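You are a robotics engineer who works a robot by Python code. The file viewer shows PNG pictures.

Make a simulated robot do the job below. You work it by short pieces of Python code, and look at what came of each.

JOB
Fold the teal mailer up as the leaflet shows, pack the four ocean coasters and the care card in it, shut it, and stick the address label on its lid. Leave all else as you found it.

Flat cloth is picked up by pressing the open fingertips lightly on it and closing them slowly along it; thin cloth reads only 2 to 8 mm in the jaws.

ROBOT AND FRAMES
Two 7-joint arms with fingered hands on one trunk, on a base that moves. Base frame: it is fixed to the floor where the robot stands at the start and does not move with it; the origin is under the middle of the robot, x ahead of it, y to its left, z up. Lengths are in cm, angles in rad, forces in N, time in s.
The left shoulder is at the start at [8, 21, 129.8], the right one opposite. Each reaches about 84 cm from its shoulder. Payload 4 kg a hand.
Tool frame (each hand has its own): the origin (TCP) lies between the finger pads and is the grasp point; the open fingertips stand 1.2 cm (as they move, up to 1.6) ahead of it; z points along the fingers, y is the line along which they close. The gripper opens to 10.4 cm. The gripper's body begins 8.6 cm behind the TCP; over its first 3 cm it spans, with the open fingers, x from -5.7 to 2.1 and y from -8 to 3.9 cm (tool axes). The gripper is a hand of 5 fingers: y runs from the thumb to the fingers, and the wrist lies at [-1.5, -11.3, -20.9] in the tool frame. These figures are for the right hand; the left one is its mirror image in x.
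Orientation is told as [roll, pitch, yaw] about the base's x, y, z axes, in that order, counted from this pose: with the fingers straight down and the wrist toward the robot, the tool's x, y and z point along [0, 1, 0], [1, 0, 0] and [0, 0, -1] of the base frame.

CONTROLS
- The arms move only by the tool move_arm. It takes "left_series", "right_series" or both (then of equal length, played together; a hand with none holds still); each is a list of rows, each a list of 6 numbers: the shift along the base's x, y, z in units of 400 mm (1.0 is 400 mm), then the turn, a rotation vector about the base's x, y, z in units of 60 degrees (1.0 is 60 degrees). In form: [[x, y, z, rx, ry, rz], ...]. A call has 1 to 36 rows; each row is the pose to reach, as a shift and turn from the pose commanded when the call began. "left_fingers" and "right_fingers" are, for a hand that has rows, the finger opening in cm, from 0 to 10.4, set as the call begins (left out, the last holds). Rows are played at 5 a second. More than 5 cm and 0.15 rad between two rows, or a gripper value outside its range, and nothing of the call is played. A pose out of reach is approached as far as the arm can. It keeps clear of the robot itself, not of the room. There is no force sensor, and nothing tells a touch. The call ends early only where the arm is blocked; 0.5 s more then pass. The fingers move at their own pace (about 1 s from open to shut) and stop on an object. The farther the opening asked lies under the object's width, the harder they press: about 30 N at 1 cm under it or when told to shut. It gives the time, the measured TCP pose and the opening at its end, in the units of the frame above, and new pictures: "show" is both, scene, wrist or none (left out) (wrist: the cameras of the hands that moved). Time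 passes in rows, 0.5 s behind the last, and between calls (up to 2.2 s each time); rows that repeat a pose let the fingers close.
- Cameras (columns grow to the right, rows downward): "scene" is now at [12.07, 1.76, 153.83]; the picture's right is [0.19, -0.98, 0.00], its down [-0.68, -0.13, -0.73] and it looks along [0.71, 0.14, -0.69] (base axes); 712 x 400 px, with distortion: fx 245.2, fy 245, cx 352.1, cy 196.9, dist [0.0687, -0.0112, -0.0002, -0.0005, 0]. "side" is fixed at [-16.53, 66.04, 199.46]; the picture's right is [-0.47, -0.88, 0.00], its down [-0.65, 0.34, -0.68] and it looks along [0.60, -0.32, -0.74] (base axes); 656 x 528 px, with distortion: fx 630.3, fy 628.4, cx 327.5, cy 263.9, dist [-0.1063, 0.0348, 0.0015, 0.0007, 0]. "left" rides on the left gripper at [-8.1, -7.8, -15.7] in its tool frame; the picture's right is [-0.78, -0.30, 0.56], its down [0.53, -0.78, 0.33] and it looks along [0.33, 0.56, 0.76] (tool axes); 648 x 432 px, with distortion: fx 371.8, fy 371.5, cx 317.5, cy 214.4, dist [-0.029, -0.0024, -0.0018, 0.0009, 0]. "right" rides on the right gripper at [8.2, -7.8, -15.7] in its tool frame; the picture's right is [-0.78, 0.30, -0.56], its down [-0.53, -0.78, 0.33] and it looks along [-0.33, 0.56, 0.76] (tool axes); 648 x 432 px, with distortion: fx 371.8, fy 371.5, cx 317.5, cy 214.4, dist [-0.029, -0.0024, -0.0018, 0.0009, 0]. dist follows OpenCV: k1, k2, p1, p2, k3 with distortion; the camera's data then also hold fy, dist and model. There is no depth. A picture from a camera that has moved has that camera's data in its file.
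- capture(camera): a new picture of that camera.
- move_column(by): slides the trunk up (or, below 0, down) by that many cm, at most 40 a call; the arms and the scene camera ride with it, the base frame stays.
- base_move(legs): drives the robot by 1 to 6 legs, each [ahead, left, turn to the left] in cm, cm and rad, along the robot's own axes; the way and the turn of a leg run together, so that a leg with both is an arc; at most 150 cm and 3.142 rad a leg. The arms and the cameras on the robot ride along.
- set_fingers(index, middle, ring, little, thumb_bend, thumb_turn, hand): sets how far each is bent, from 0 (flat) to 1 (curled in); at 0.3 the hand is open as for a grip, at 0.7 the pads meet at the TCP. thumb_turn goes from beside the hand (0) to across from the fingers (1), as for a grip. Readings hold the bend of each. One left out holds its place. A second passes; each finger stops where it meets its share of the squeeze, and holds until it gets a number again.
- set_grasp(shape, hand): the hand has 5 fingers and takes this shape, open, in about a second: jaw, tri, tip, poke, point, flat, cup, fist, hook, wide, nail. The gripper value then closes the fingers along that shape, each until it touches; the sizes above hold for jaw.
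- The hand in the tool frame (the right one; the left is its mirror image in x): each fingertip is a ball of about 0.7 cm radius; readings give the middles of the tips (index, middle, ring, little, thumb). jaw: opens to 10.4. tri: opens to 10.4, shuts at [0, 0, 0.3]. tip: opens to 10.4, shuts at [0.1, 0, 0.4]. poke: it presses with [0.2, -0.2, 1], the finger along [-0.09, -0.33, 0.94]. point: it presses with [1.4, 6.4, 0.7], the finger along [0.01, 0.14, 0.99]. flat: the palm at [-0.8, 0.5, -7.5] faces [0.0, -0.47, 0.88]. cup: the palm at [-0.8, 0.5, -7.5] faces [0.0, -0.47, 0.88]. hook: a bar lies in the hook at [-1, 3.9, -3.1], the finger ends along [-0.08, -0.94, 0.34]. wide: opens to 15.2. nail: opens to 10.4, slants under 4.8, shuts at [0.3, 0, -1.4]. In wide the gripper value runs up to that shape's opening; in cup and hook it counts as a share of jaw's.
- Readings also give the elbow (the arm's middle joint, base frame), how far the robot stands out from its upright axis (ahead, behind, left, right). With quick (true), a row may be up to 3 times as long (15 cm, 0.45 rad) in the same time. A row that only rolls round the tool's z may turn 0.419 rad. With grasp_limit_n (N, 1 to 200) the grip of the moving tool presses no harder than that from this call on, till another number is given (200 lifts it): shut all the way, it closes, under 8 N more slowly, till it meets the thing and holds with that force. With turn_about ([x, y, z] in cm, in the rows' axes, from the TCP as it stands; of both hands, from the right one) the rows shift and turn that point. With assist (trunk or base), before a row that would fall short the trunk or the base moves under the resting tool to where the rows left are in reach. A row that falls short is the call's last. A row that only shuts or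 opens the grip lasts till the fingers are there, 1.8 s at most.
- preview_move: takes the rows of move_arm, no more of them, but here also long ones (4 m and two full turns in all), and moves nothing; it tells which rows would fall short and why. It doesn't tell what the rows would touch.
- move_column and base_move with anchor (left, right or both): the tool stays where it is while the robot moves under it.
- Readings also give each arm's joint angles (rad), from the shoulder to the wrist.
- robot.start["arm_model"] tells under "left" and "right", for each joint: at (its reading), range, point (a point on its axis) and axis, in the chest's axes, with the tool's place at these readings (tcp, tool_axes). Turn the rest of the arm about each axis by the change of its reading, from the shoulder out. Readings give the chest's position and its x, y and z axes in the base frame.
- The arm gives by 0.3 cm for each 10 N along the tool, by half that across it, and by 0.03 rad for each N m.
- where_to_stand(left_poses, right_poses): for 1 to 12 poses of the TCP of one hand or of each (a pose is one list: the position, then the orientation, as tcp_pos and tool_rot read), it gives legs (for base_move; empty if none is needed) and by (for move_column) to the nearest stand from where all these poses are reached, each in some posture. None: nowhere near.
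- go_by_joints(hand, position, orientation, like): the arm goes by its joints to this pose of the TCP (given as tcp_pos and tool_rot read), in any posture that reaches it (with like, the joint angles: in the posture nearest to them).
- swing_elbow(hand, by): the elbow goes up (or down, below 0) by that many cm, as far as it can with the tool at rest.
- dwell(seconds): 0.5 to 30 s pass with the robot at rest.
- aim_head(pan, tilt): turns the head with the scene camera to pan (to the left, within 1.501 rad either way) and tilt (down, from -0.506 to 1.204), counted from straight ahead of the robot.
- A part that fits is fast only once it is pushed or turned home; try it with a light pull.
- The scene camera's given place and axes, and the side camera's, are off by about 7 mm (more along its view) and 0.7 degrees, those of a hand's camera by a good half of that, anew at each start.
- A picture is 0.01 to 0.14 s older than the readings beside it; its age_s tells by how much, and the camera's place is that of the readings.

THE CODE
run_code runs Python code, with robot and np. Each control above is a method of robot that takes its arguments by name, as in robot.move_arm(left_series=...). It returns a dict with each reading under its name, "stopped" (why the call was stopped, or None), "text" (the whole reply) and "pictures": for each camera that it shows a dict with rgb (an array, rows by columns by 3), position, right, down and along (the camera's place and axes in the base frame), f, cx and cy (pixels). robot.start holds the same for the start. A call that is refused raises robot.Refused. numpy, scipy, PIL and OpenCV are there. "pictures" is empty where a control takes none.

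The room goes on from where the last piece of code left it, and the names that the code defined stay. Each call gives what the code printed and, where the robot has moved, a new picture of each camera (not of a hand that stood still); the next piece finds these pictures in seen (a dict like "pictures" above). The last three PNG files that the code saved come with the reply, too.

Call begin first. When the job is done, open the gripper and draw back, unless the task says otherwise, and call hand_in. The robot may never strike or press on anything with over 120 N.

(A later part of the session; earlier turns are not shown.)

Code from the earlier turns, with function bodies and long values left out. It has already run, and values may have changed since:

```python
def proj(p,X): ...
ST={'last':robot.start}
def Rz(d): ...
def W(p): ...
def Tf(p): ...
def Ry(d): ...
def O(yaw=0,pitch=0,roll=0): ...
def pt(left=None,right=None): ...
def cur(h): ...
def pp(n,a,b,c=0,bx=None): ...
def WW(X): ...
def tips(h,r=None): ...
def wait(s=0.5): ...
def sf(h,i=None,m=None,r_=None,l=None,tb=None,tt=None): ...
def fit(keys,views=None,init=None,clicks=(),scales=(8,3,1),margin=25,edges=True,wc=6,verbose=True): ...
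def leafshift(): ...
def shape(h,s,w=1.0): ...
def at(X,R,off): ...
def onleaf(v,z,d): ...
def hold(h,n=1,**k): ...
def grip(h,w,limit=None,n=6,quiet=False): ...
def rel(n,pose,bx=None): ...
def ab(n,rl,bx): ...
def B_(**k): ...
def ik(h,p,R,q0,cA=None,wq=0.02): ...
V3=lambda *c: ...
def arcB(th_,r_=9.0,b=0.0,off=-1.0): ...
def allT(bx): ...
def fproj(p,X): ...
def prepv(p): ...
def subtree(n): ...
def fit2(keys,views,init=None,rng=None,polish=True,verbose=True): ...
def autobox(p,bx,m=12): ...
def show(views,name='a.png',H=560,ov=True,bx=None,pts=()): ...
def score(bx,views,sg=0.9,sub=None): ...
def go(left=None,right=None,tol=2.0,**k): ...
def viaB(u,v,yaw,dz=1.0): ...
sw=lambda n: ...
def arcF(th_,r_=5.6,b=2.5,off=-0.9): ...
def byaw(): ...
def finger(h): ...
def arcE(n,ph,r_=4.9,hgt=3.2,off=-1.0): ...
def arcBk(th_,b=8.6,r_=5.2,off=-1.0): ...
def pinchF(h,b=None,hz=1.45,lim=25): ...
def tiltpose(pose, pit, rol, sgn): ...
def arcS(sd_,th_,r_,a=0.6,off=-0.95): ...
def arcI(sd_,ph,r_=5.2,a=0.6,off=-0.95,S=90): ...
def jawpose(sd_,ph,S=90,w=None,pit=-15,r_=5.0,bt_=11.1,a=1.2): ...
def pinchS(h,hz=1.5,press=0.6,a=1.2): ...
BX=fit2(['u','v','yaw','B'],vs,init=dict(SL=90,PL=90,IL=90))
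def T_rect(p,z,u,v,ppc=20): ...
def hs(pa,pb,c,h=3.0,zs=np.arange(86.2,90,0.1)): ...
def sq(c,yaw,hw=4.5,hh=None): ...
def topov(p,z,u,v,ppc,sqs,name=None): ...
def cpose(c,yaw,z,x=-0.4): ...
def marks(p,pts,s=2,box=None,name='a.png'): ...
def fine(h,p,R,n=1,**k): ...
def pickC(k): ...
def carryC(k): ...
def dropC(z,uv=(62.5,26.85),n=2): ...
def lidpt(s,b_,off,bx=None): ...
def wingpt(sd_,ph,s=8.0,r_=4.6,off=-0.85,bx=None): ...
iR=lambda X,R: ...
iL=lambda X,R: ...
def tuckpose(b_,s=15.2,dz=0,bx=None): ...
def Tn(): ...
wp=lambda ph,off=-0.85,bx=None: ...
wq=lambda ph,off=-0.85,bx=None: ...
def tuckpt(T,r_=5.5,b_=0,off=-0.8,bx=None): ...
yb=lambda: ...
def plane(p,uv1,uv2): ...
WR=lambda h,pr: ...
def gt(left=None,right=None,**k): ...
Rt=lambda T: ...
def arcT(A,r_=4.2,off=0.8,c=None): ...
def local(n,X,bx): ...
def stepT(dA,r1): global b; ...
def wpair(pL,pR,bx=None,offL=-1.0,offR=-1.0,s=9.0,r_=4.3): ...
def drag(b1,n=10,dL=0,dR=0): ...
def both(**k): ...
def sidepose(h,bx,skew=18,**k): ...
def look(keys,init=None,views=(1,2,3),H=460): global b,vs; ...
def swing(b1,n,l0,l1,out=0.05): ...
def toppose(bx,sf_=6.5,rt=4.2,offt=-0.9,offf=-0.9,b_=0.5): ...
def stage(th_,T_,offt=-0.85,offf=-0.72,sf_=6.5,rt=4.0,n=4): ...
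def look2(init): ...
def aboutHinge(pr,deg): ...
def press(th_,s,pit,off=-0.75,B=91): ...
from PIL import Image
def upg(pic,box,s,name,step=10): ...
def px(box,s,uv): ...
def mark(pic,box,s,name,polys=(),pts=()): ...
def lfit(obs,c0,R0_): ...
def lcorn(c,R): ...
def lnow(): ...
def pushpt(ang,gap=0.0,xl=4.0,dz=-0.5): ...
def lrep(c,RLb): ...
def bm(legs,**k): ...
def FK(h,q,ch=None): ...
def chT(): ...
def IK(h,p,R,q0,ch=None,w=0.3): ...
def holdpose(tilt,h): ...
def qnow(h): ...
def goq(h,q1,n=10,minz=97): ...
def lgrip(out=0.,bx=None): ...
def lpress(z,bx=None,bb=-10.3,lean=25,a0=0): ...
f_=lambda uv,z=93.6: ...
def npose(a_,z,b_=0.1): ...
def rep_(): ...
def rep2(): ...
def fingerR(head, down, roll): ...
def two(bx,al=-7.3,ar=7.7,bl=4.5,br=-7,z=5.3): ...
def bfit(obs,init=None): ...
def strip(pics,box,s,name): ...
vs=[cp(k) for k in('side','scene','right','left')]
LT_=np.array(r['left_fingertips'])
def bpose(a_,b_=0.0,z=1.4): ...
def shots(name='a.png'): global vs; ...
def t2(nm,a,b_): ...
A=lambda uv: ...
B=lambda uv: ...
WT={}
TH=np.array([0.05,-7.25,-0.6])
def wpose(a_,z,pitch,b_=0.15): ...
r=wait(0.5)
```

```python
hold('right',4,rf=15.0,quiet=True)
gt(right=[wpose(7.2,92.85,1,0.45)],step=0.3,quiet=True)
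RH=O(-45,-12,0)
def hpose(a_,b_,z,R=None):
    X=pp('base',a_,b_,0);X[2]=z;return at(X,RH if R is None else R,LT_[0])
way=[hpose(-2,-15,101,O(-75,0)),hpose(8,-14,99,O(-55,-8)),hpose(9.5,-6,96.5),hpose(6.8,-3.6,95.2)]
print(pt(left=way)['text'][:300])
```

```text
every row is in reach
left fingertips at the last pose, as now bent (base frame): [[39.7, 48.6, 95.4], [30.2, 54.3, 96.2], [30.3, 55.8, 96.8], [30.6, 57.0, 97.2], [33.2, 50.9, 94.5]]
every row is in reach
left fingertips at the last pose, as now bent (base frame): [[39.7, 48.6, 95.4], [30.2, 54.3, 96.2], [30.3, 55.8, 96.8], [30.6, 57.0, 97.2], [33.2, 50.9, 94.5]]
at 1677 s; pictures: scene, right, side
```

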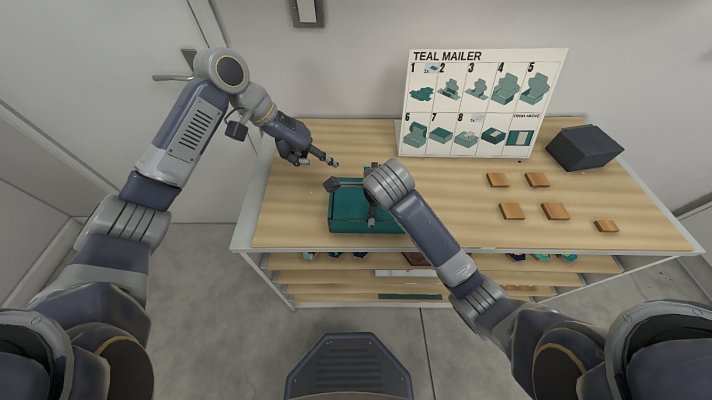

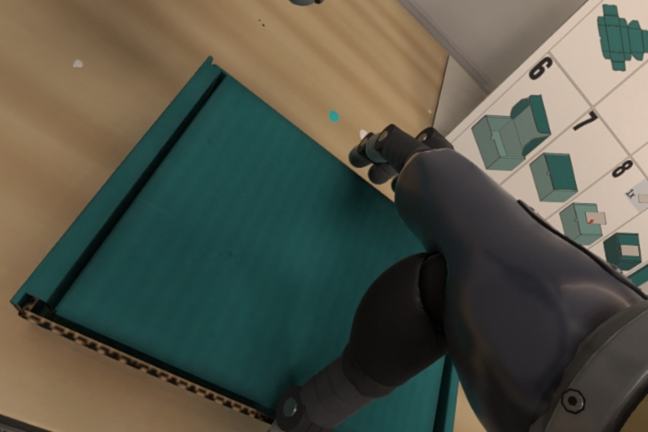

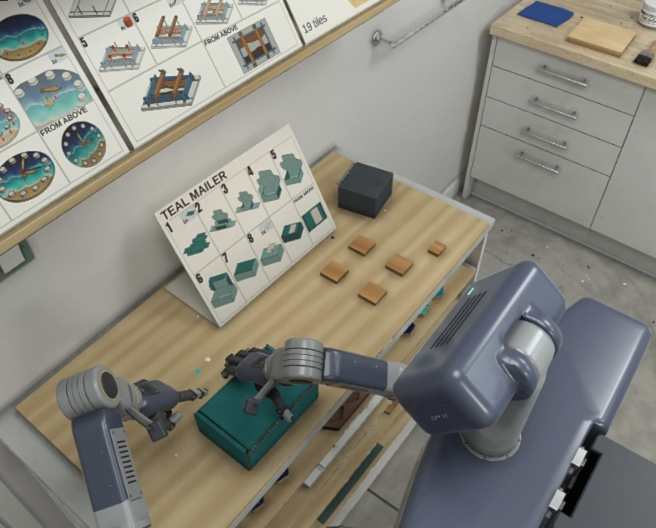

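```python
gt(left=way,quiet=True)
def shots(name='a.png'):
    global vs
    vs=V3('side','scene','right','left')
    X=W(pp('base',6.5,0,6.5))
    ims=[]
    for p,hw in((vs[1],35),(vs[0],45),(vs[3],75)):
        c=np.array(proj(p,[X])[0]).round().astype(int)
        c=np.clip(c,hw,np.array(p['rgb'].shape[1::-1])-hw)
        ims.append(np.array(Image.fromarray(p['rgb']).crop((c[0]-hw,c[1]-hw,c[0]+hw,c[1]+hw)).resize((630,630),Image.BICUBIC)))
    Image.fromarray(np.hstack(ims)).save(name)
def rep3():
    T=tips('right');print('w',ST['last']['right_gripper_width'],'thumb',local('base',T[4],BX),'idx',local('base',T[0],BX),'mid',local('base',T[1],BX));rep2()
hold('right',5,rf=12.6,quiet=True,grasp_limit_n=15);wait(0.5)
rep3();shots()
```

```text
w 12.81 thumb [7.18 0.15 6.56] idx [-7.15 -0.28  6.2 ] mid [-7.08  1.51  5.98]
R [-7.15 -0.28  6.2 ] err [ 0.05 -0.16  0.04] | L [ 6.79 -3.49  8.94] err [ 0.07 -0.03 -0.18]
at 1684 s; pictures: scene, right, left, side, a.png
```

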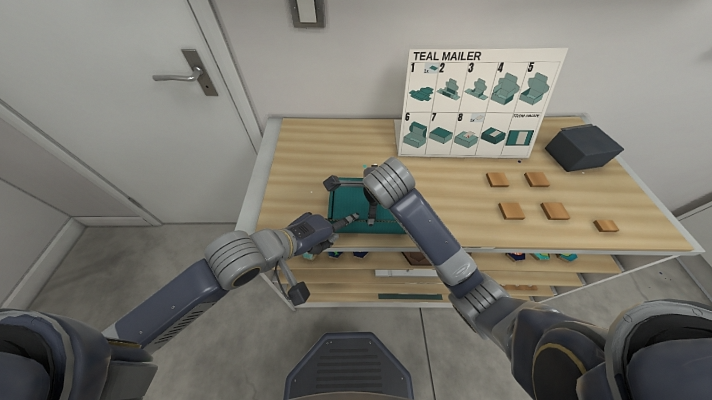

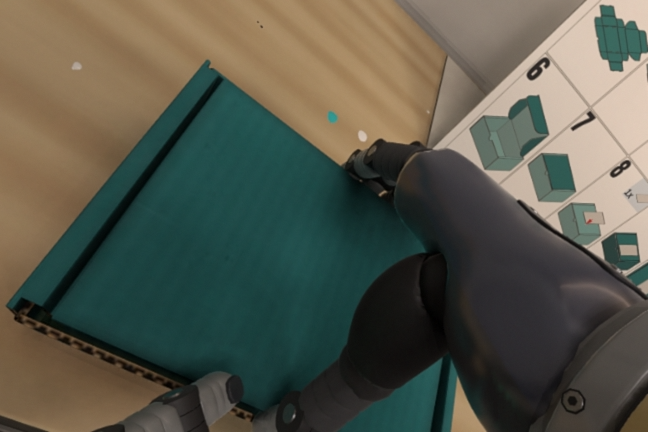

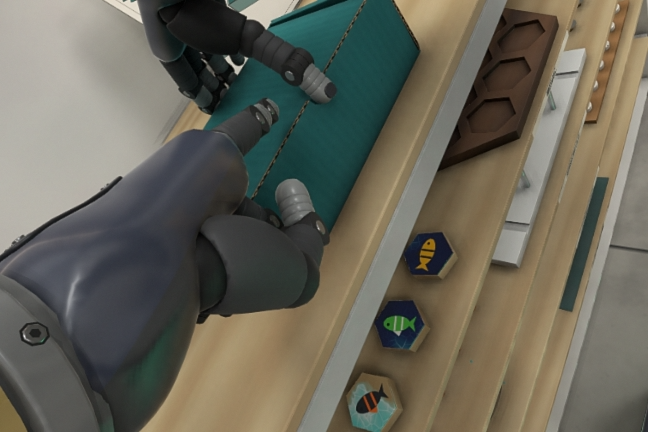

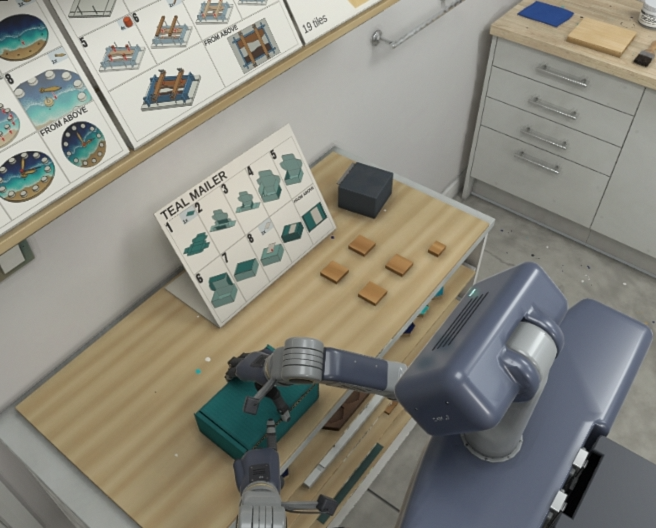

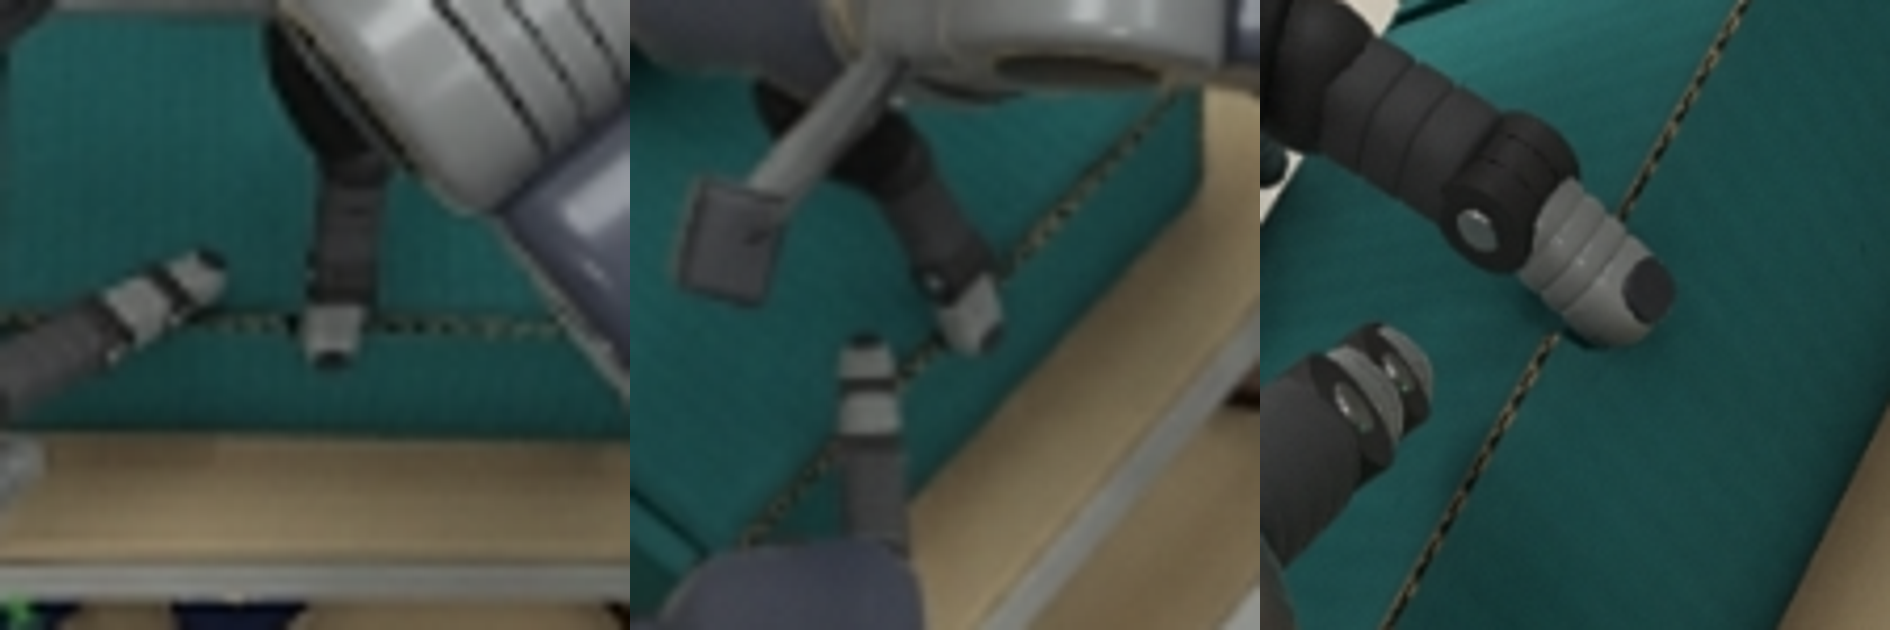

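```python
gt(left=[hpose(7.05,-3.6,94.35)],step=0.3,quiet=True);rep3()
vs=V3('side','scene','right','left')
Image.fromarray(vs[2]['rgb']).crop((130,330,330,432)).resize((1400,714),Image.BICUBIC).save('a.png')
Image.fromarray(vs[3]['rgb']).crop((220,40,360,170)).resize((1120,1040),Image.BICUBIC).save('b.png')
```

```text
w 12.76 thumb [7.09 0.21 6.51] idx [-7.08 -0.31  6.14] mid [-7.06  1.49  5.98]
R [-7.08 -0.31  6.14] err [ 0.07 -0.15  0.07] | L [ 7.01 -3.58  8.25] err [ 0.04 -0.12 -0.02]
at 1685 s; pictures: scene, left, side, a.png, b.png
```

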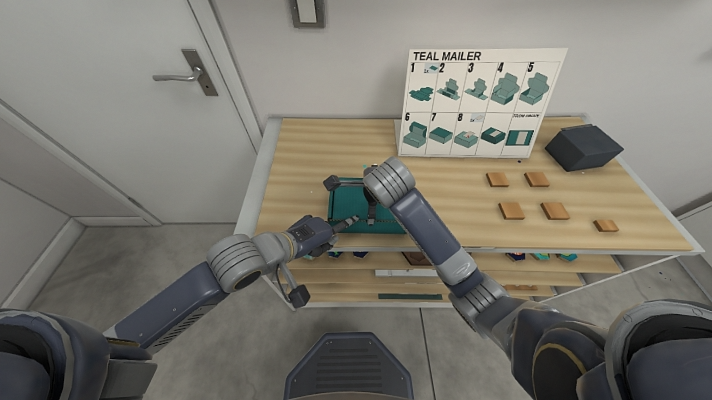

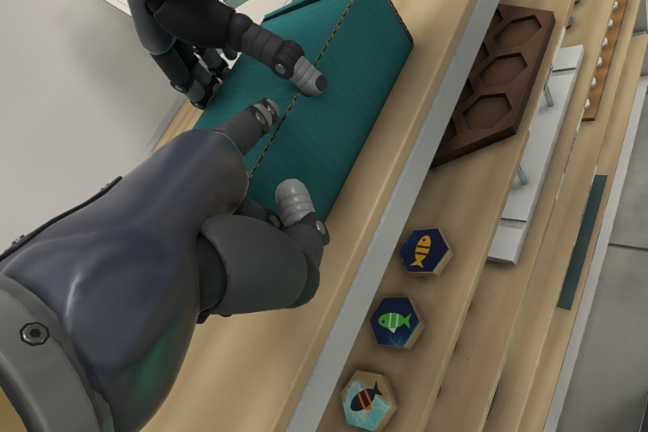

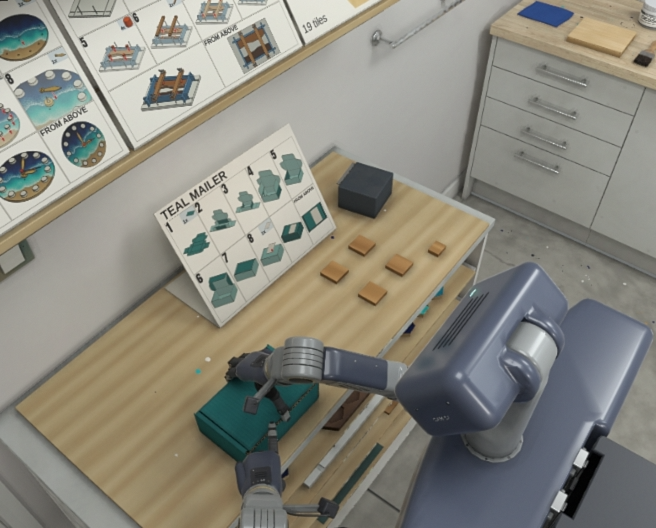

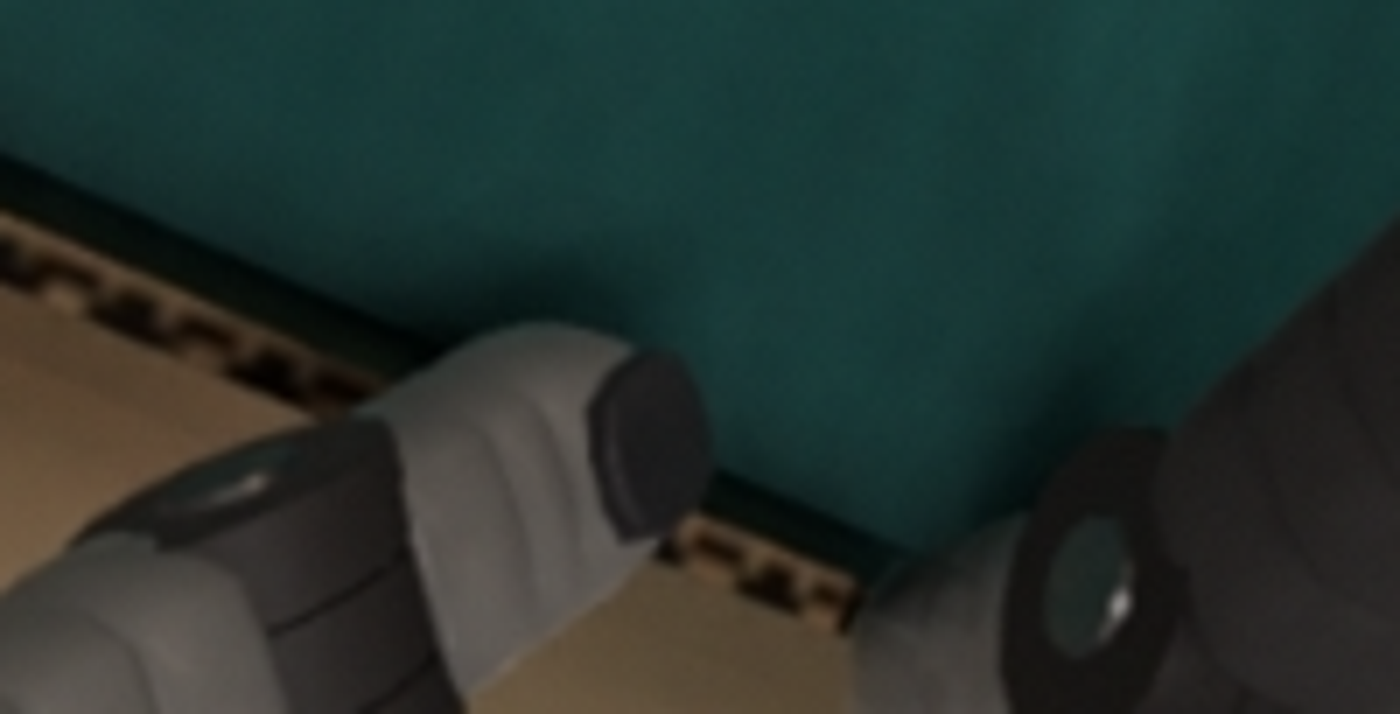

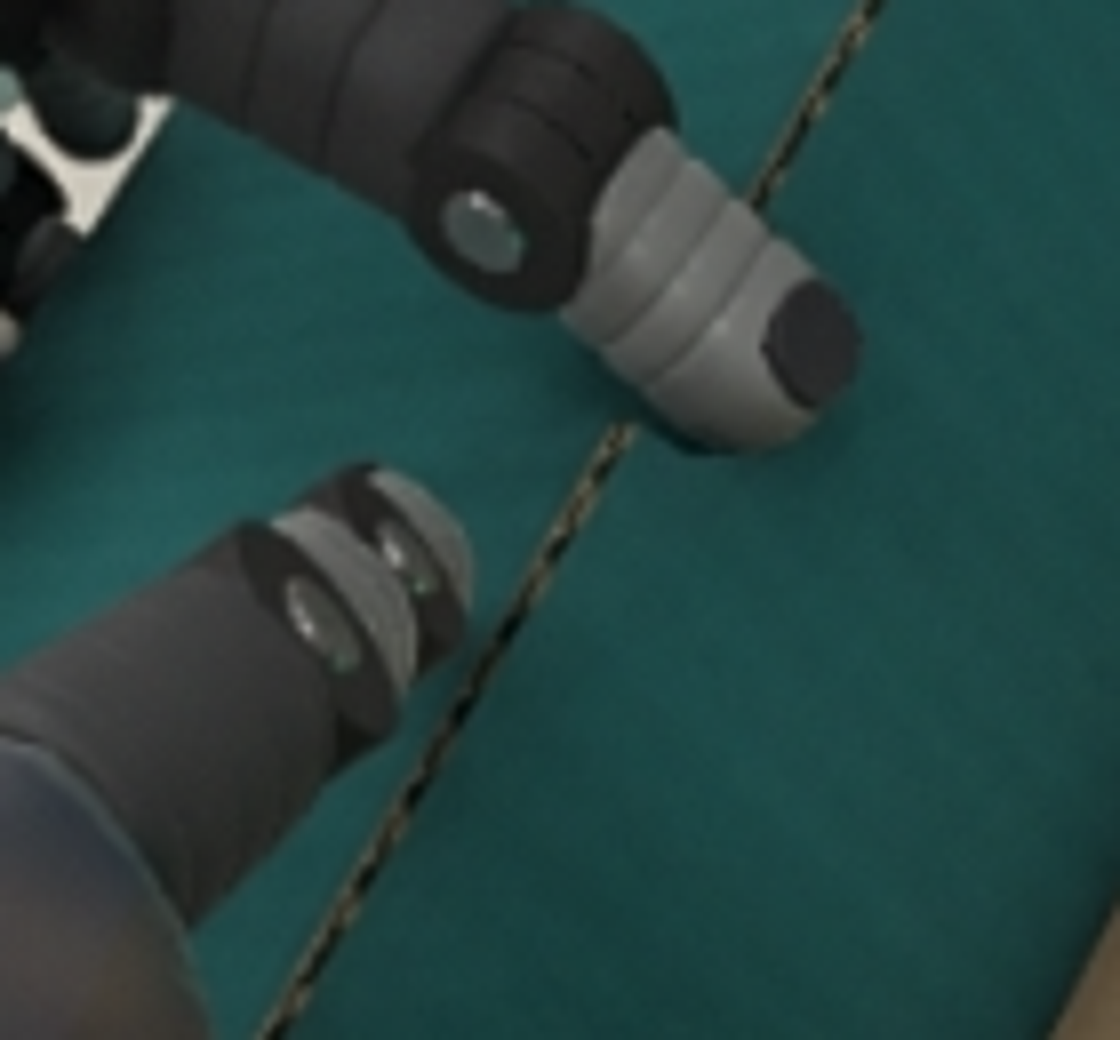

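```python
gt(left=[hpose(7.4,-3.9,94.2),hpose(7.5,-4.0,93.3)],step=0.2,quiet=True);rep3()
hold('right',5,rf=11.4,quiet=True,grasp_limit_n=25);wait(0.5);rep3()
G0=cur('right');HP=pp('base',-6.6,0,6.7)
def lifted(deg,G=None,H=None):
    p,R=G or G0;H=HP if H is None else H
    Q=Rz(BX['yaw']+180)@Ry(deg)@Rz(-BX['yaw']-180)
    return H+Q@(p-H),Q@R
print(local('base',lifted(3)[0]+lifted(3)[1]@TH,BX))
shots('b.png')
gt(right=[lifted(1),lifted(2),lifted(3)],step=0.1,quiet=True);rep3();shots()
```

```text
w 12.79 thumb [7.17 0.25 6.58] idx [-7.11 -0.4   6.13] mid [-7.12  1.49  6.  ]
R [-7.11 -0.4   6.13] err [ 0.01 -0.15  0.07] | L [ 7.3  -3.62  7.75] err [ 0.11  0.04 -0.12]
w 12.58 thumb [7.12 0.12 6.47] idx [-7.04 -0.4   6.11] mid [-7.03  1.23  5.84]
R [-7.04 -0.4   6.11] err [-0.06 -0.27  0.07] | L [ 7.79 -3.97  7.01] err [ 0.19  0.04 -0.04]
[7.19 0.45 7.22]
w 11.96 thumb [6.42 0.44 7.23] idx [-6.52 -0.19  6.03] mid [-6.47  1.5   5.95]
R [-6.52 -0.19  6.03] err [-0.12 -0.11  0.37] | L [ 8.03 -4.    7.06] err [0.19 0.08 0.21]
at 1691 s; pictures: scene, right, left, side, b.png, a.png
```

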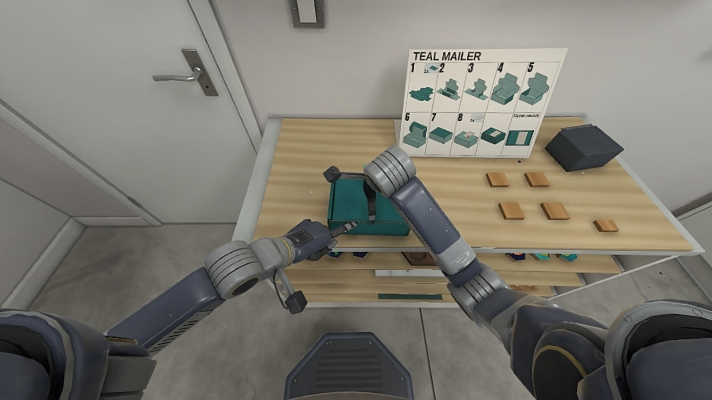

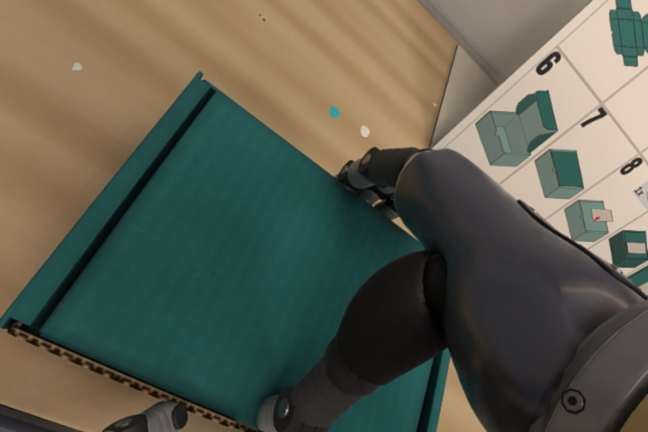

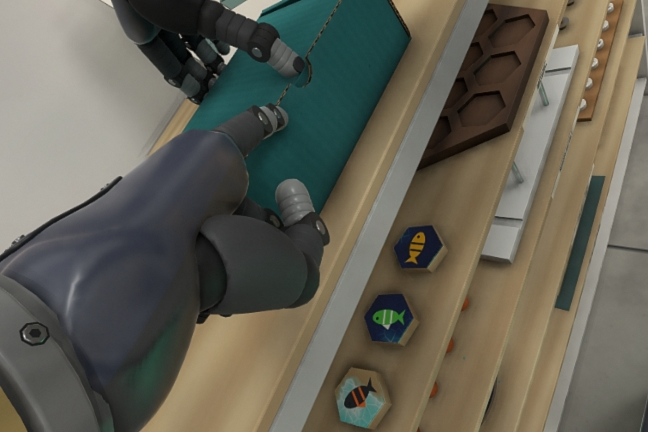

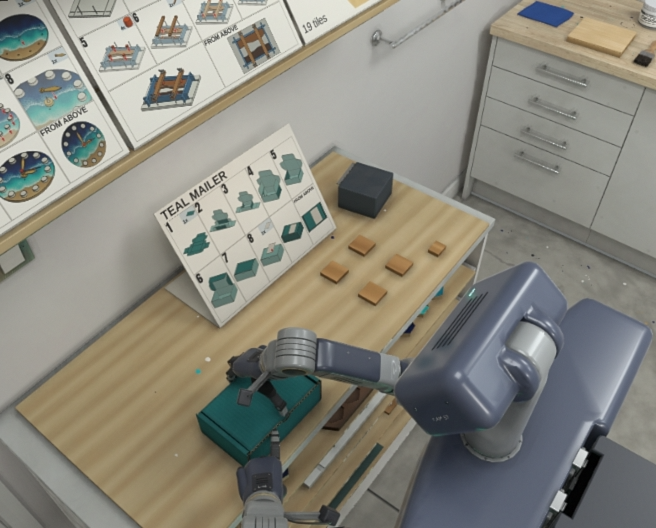

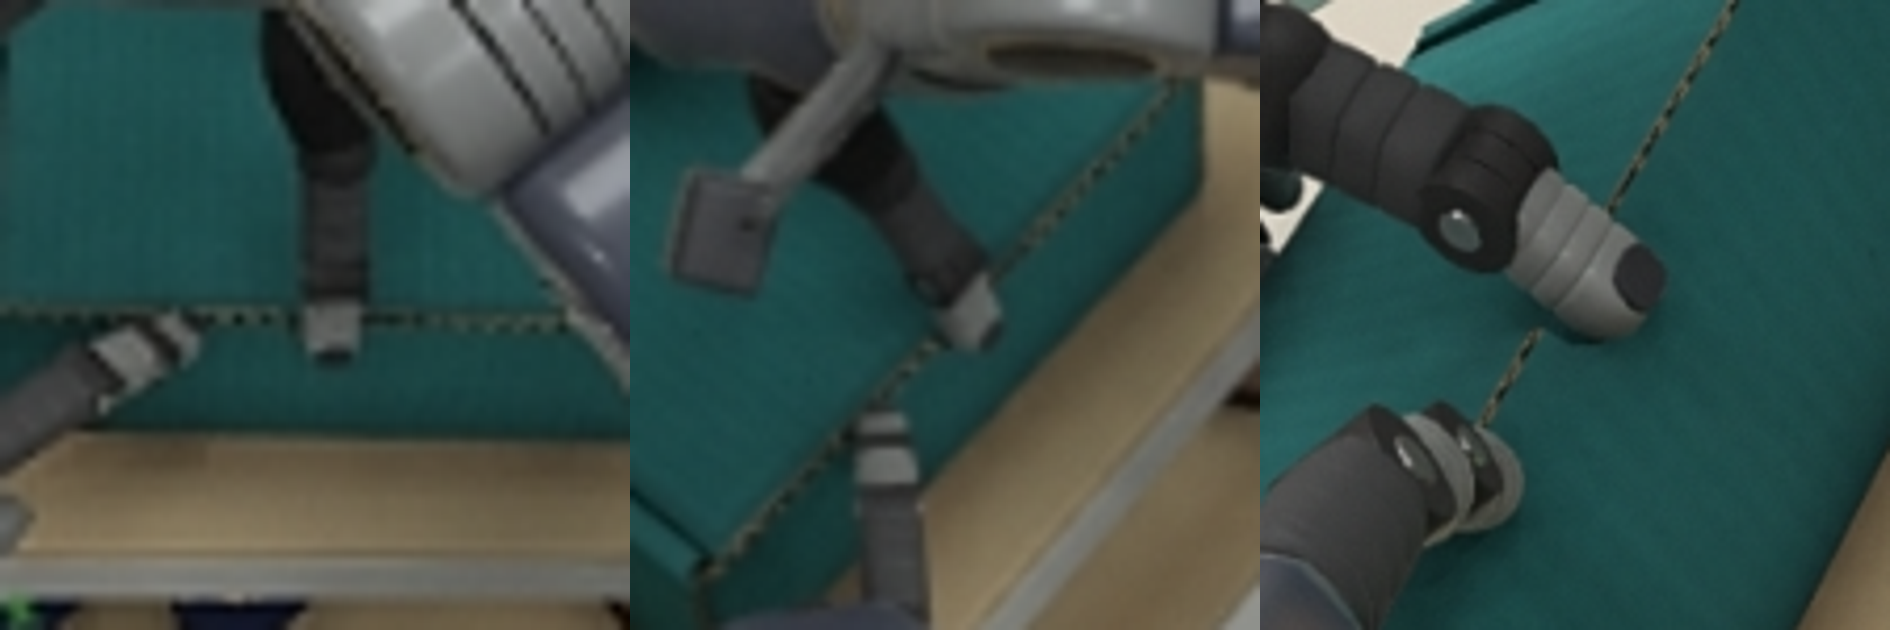

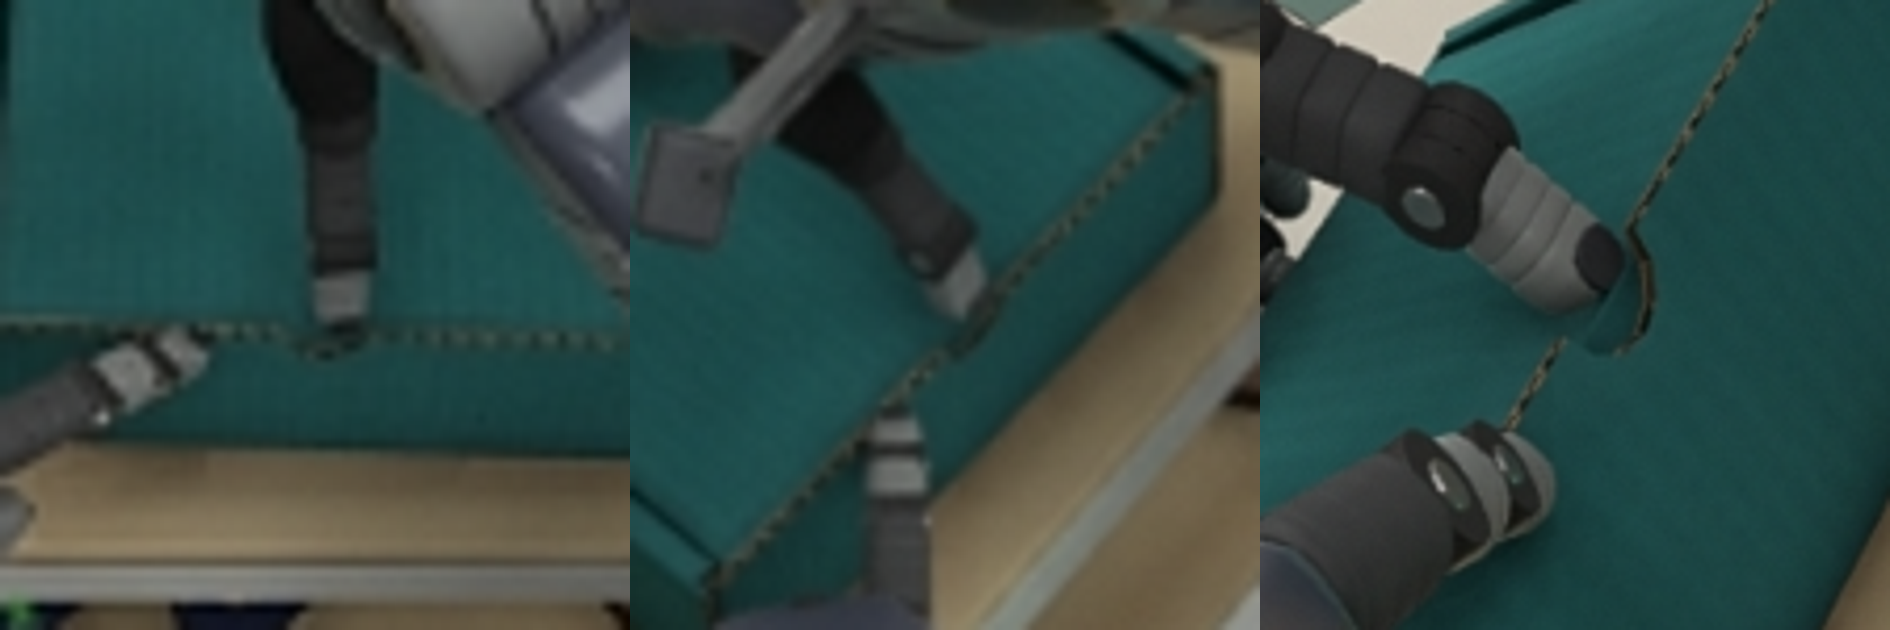

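```python
gt(left=[hpose(10.5,-6.5,94.5),hpose(10,-14,99,O(-55,-8))],quiet=True)
hold('right',4,rf=15.0,quiet=True,grasp_limit_n=200)
pr,Rr=cur('right');gt(right=[(pr+[0,0,7],Rr),(pr+[-7,-1,8],O(-2,-8))],quiet=True)
sf('right',0.3,1,1,1,0.5,1.0);r=wait(1.0);print(r['right_fingertips'],r['right_bend'])
gt(left=[hpose(-2,-15,101,O(-75,0)),hpose(-4,-3,99.5,O(-85,8))],quiet=True)
vs=V3('side','scene','right','left')
```

```text
[[0.63, 5.92, 0.35], [-1.01, -0.85, -2.96], [-2.42, -1.47, -2.92], [-3.42, -1.31, -2.25], [0.0, -3.42, 0.31]] [0.31, 0.85, 0.84, 0.79, 0.53, 1.0]
at 1701 s; pictures: scene, right, left, side
```

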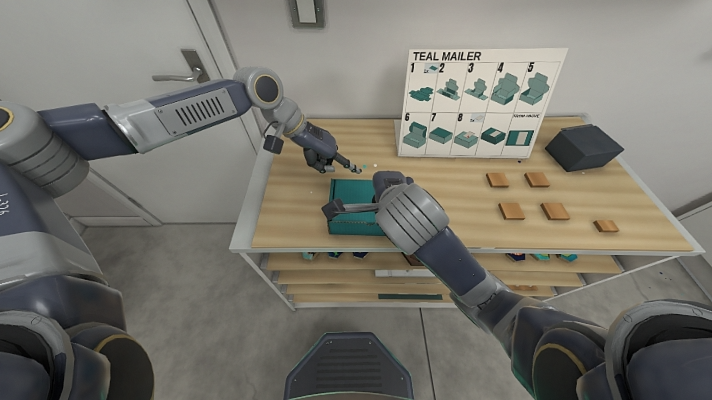

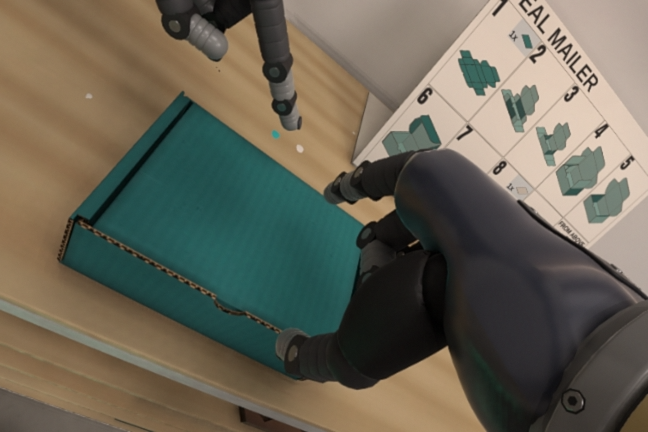

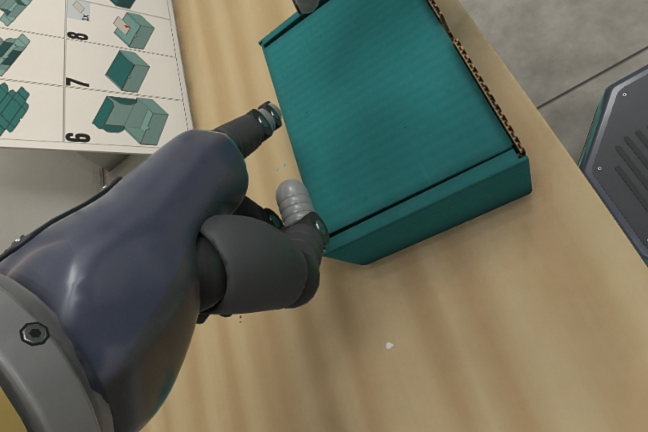

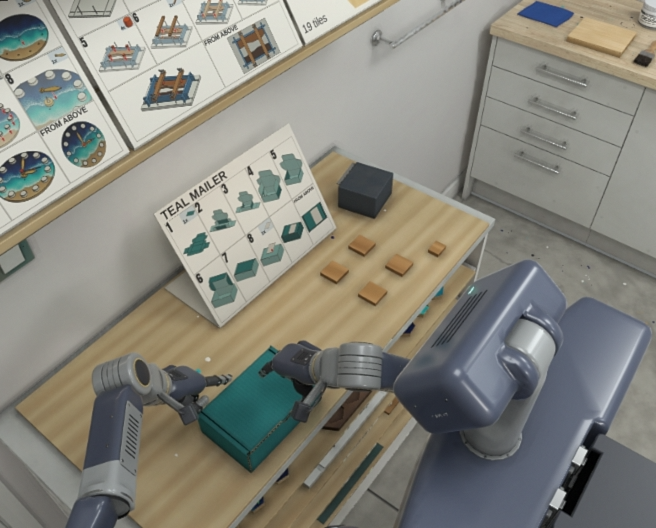

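```python
side,sc,rt,lf=vs
f=bfit([(lf,'FLb',(531,193)),(lf,'RLb',(363,264)),(lf,'RRt',(259,43)),(lf,'FLt',(528,157)),(rt,'FLb',(57,260)),(rt,'FLt',(69,218)),(rt,'RLt',(183,90)),(side,'FLb',(252,471)),(side,'RRt',(272,346))])
BX.update(f)
r=wait(0.5);print(r['right_fingertips'],r['left_fingertips'][0],Tf(r['left_elbow']))
IR=np.array(r['right_fingertips'][0]);LT_[0]=r['left_fingertips'][0]
y=BX['yaw']+180
RN=O(y,-6);Rb=O(-85+y,10,0)
gt(left=[bpose(-4.5,1.9,10),bpose(-4.5,1.7,8.4)],right=[npose(6,97,2.1),npose(6.15,94.7,2.1)],quiet=True)
gt(left=[bpose(-4.5,1.7,6.8)],right=[npose(6.15,93.75,2.1)],step=0.2,quiet=True);rep2()
gt(left=[bpose(-4.7,1.7,6.8)],right=[npose(7.1,93.55,2.1)],step=0.15,quiet=True);rep2()
shots()
```

```text
box [  62.7   23.  -183.1] res [0.07 0.06 0.26 0.17 0.15 0.09 0.14 0.55 0.28]
[[0.63, 5.92, 0.35], [-1.04, -0.75, -5.81], [-2.47, -0.84, -6.35], [-3.5, -1.2, -6.36], [0.0, -3.42, 0.31]] [-1.17, 9.6, -2.44] [ 48.8   67.3  123.51]
R [6.41 1.88 7.48] err [-0.04 -0.21  0.05] | L [-4.46  2.42  7.62] err [0.12 0.45 0.36]
R [7.16 1.81 7.52] err [-0.08 -0.17  0.17] | L [-4.61  2.16  7.5 ] err [0.12 0.39 0.36]
at 1707 s; pictures: scene, right, left, side, a.png
```

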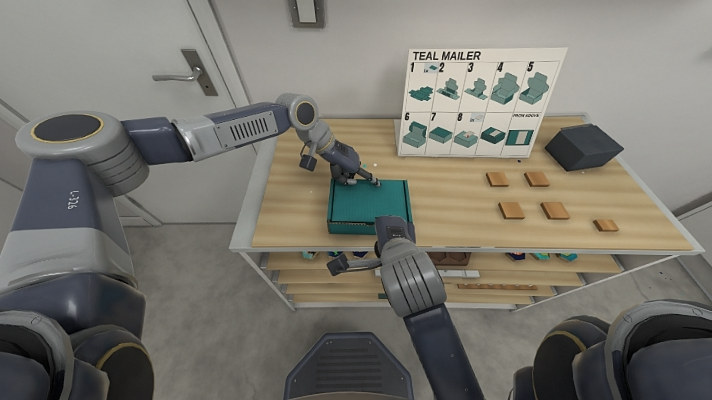

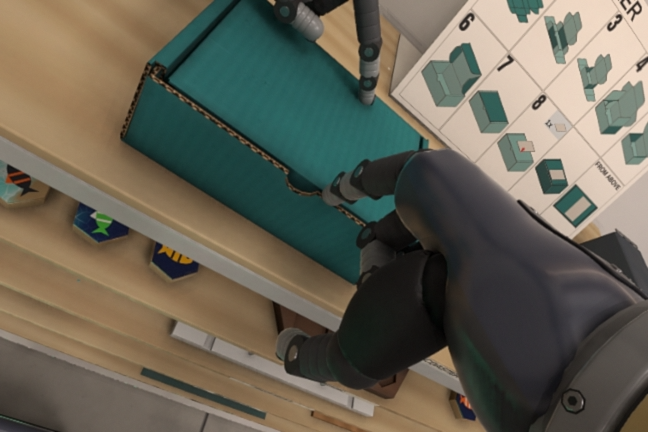

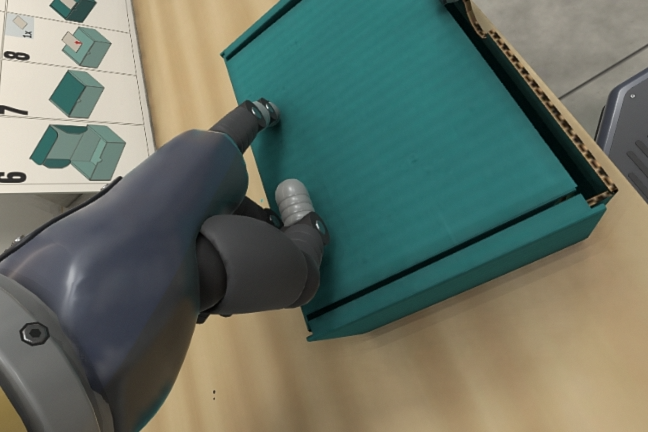

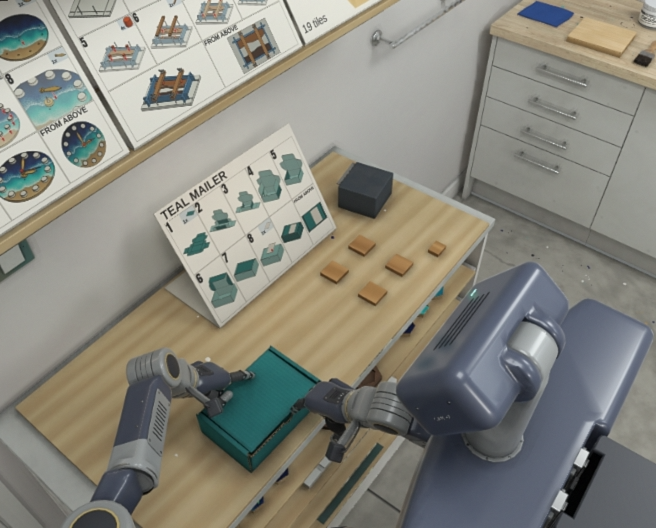

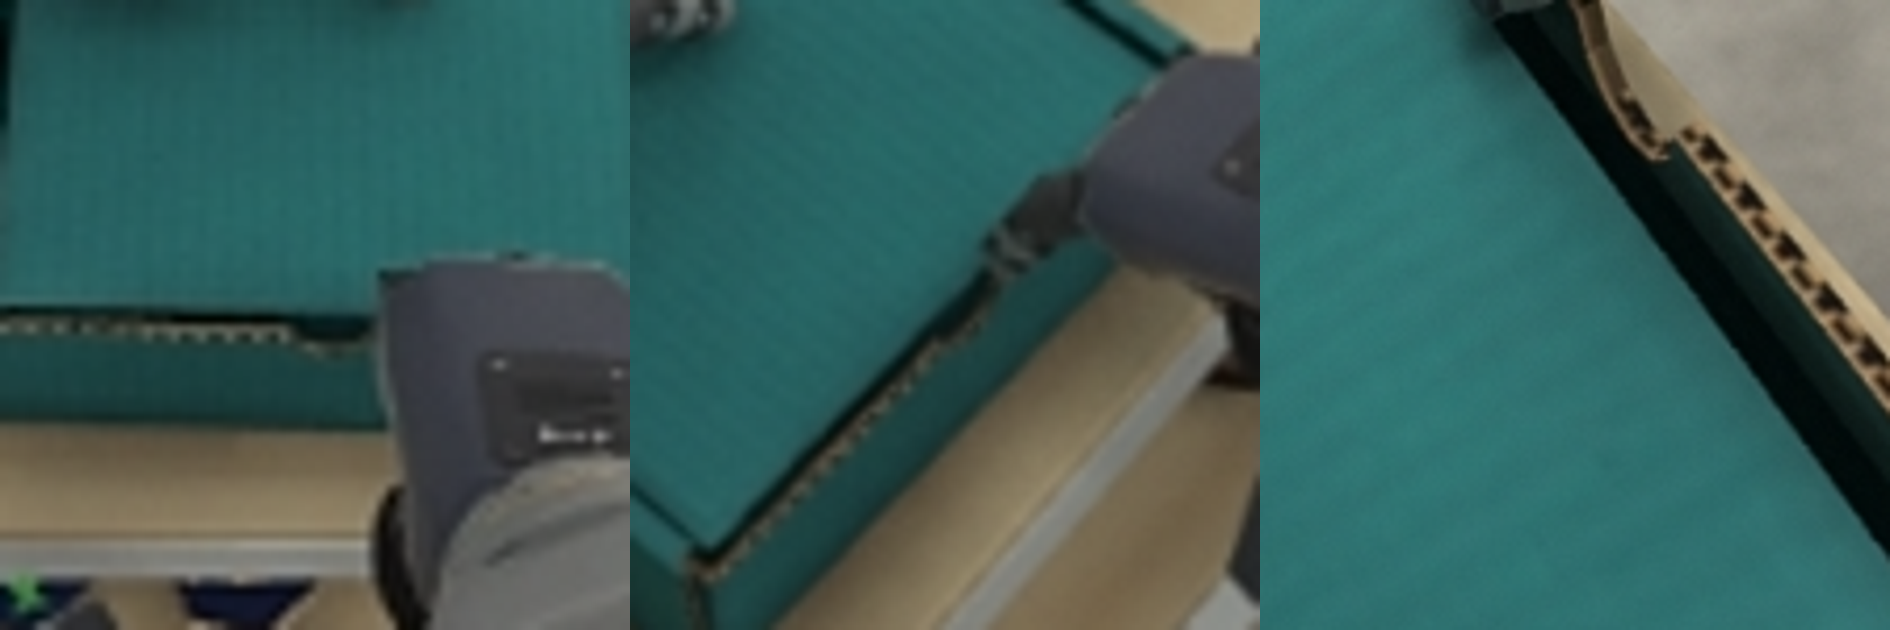

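```python
gt(right=[npose(6.9,93.9,2.0),npose(6.9,95.3,2.0)],step=0.25,quiet=True)
gt(left=[bpose(-4.6,1.7,9.5)],step=0.5,quiet=True)
Rb=O(-93+y,10,-10)
way=[bpose(-9.3,0,9.5),bpose(-8.6,0,2.5),bpose(-7.9,0,0.9)]
print(pt(left=way)['text'][:100])
gt(left=way,quiet=True)
gt(right=[npose(7.4,94.6,0.15)],quiet=True)
rep2();shots()
```

```text
every row is in reach
left fingertips at the last pose, as now bent (base frame): [[54.0, 50.7, 87.2], [53.3, 60.7, 91.8], [54.7, 61.5, 92.1], [55.9, 61.9, 92.3], [51.9, 56.9, 89.1]]
every row is in reach
left fingertips at the last pose, as now bent (base frame): [[54.0, 50.7, 87.2
R [ 7.5  -0.06  8.24] err [-0.12 -0.2  -0.09] | L [-8.03 -0.13  0.87] err [-0.15 -0.08 -0.07]
at 1713 s; pictures: scene, right, left, side, a.png
```

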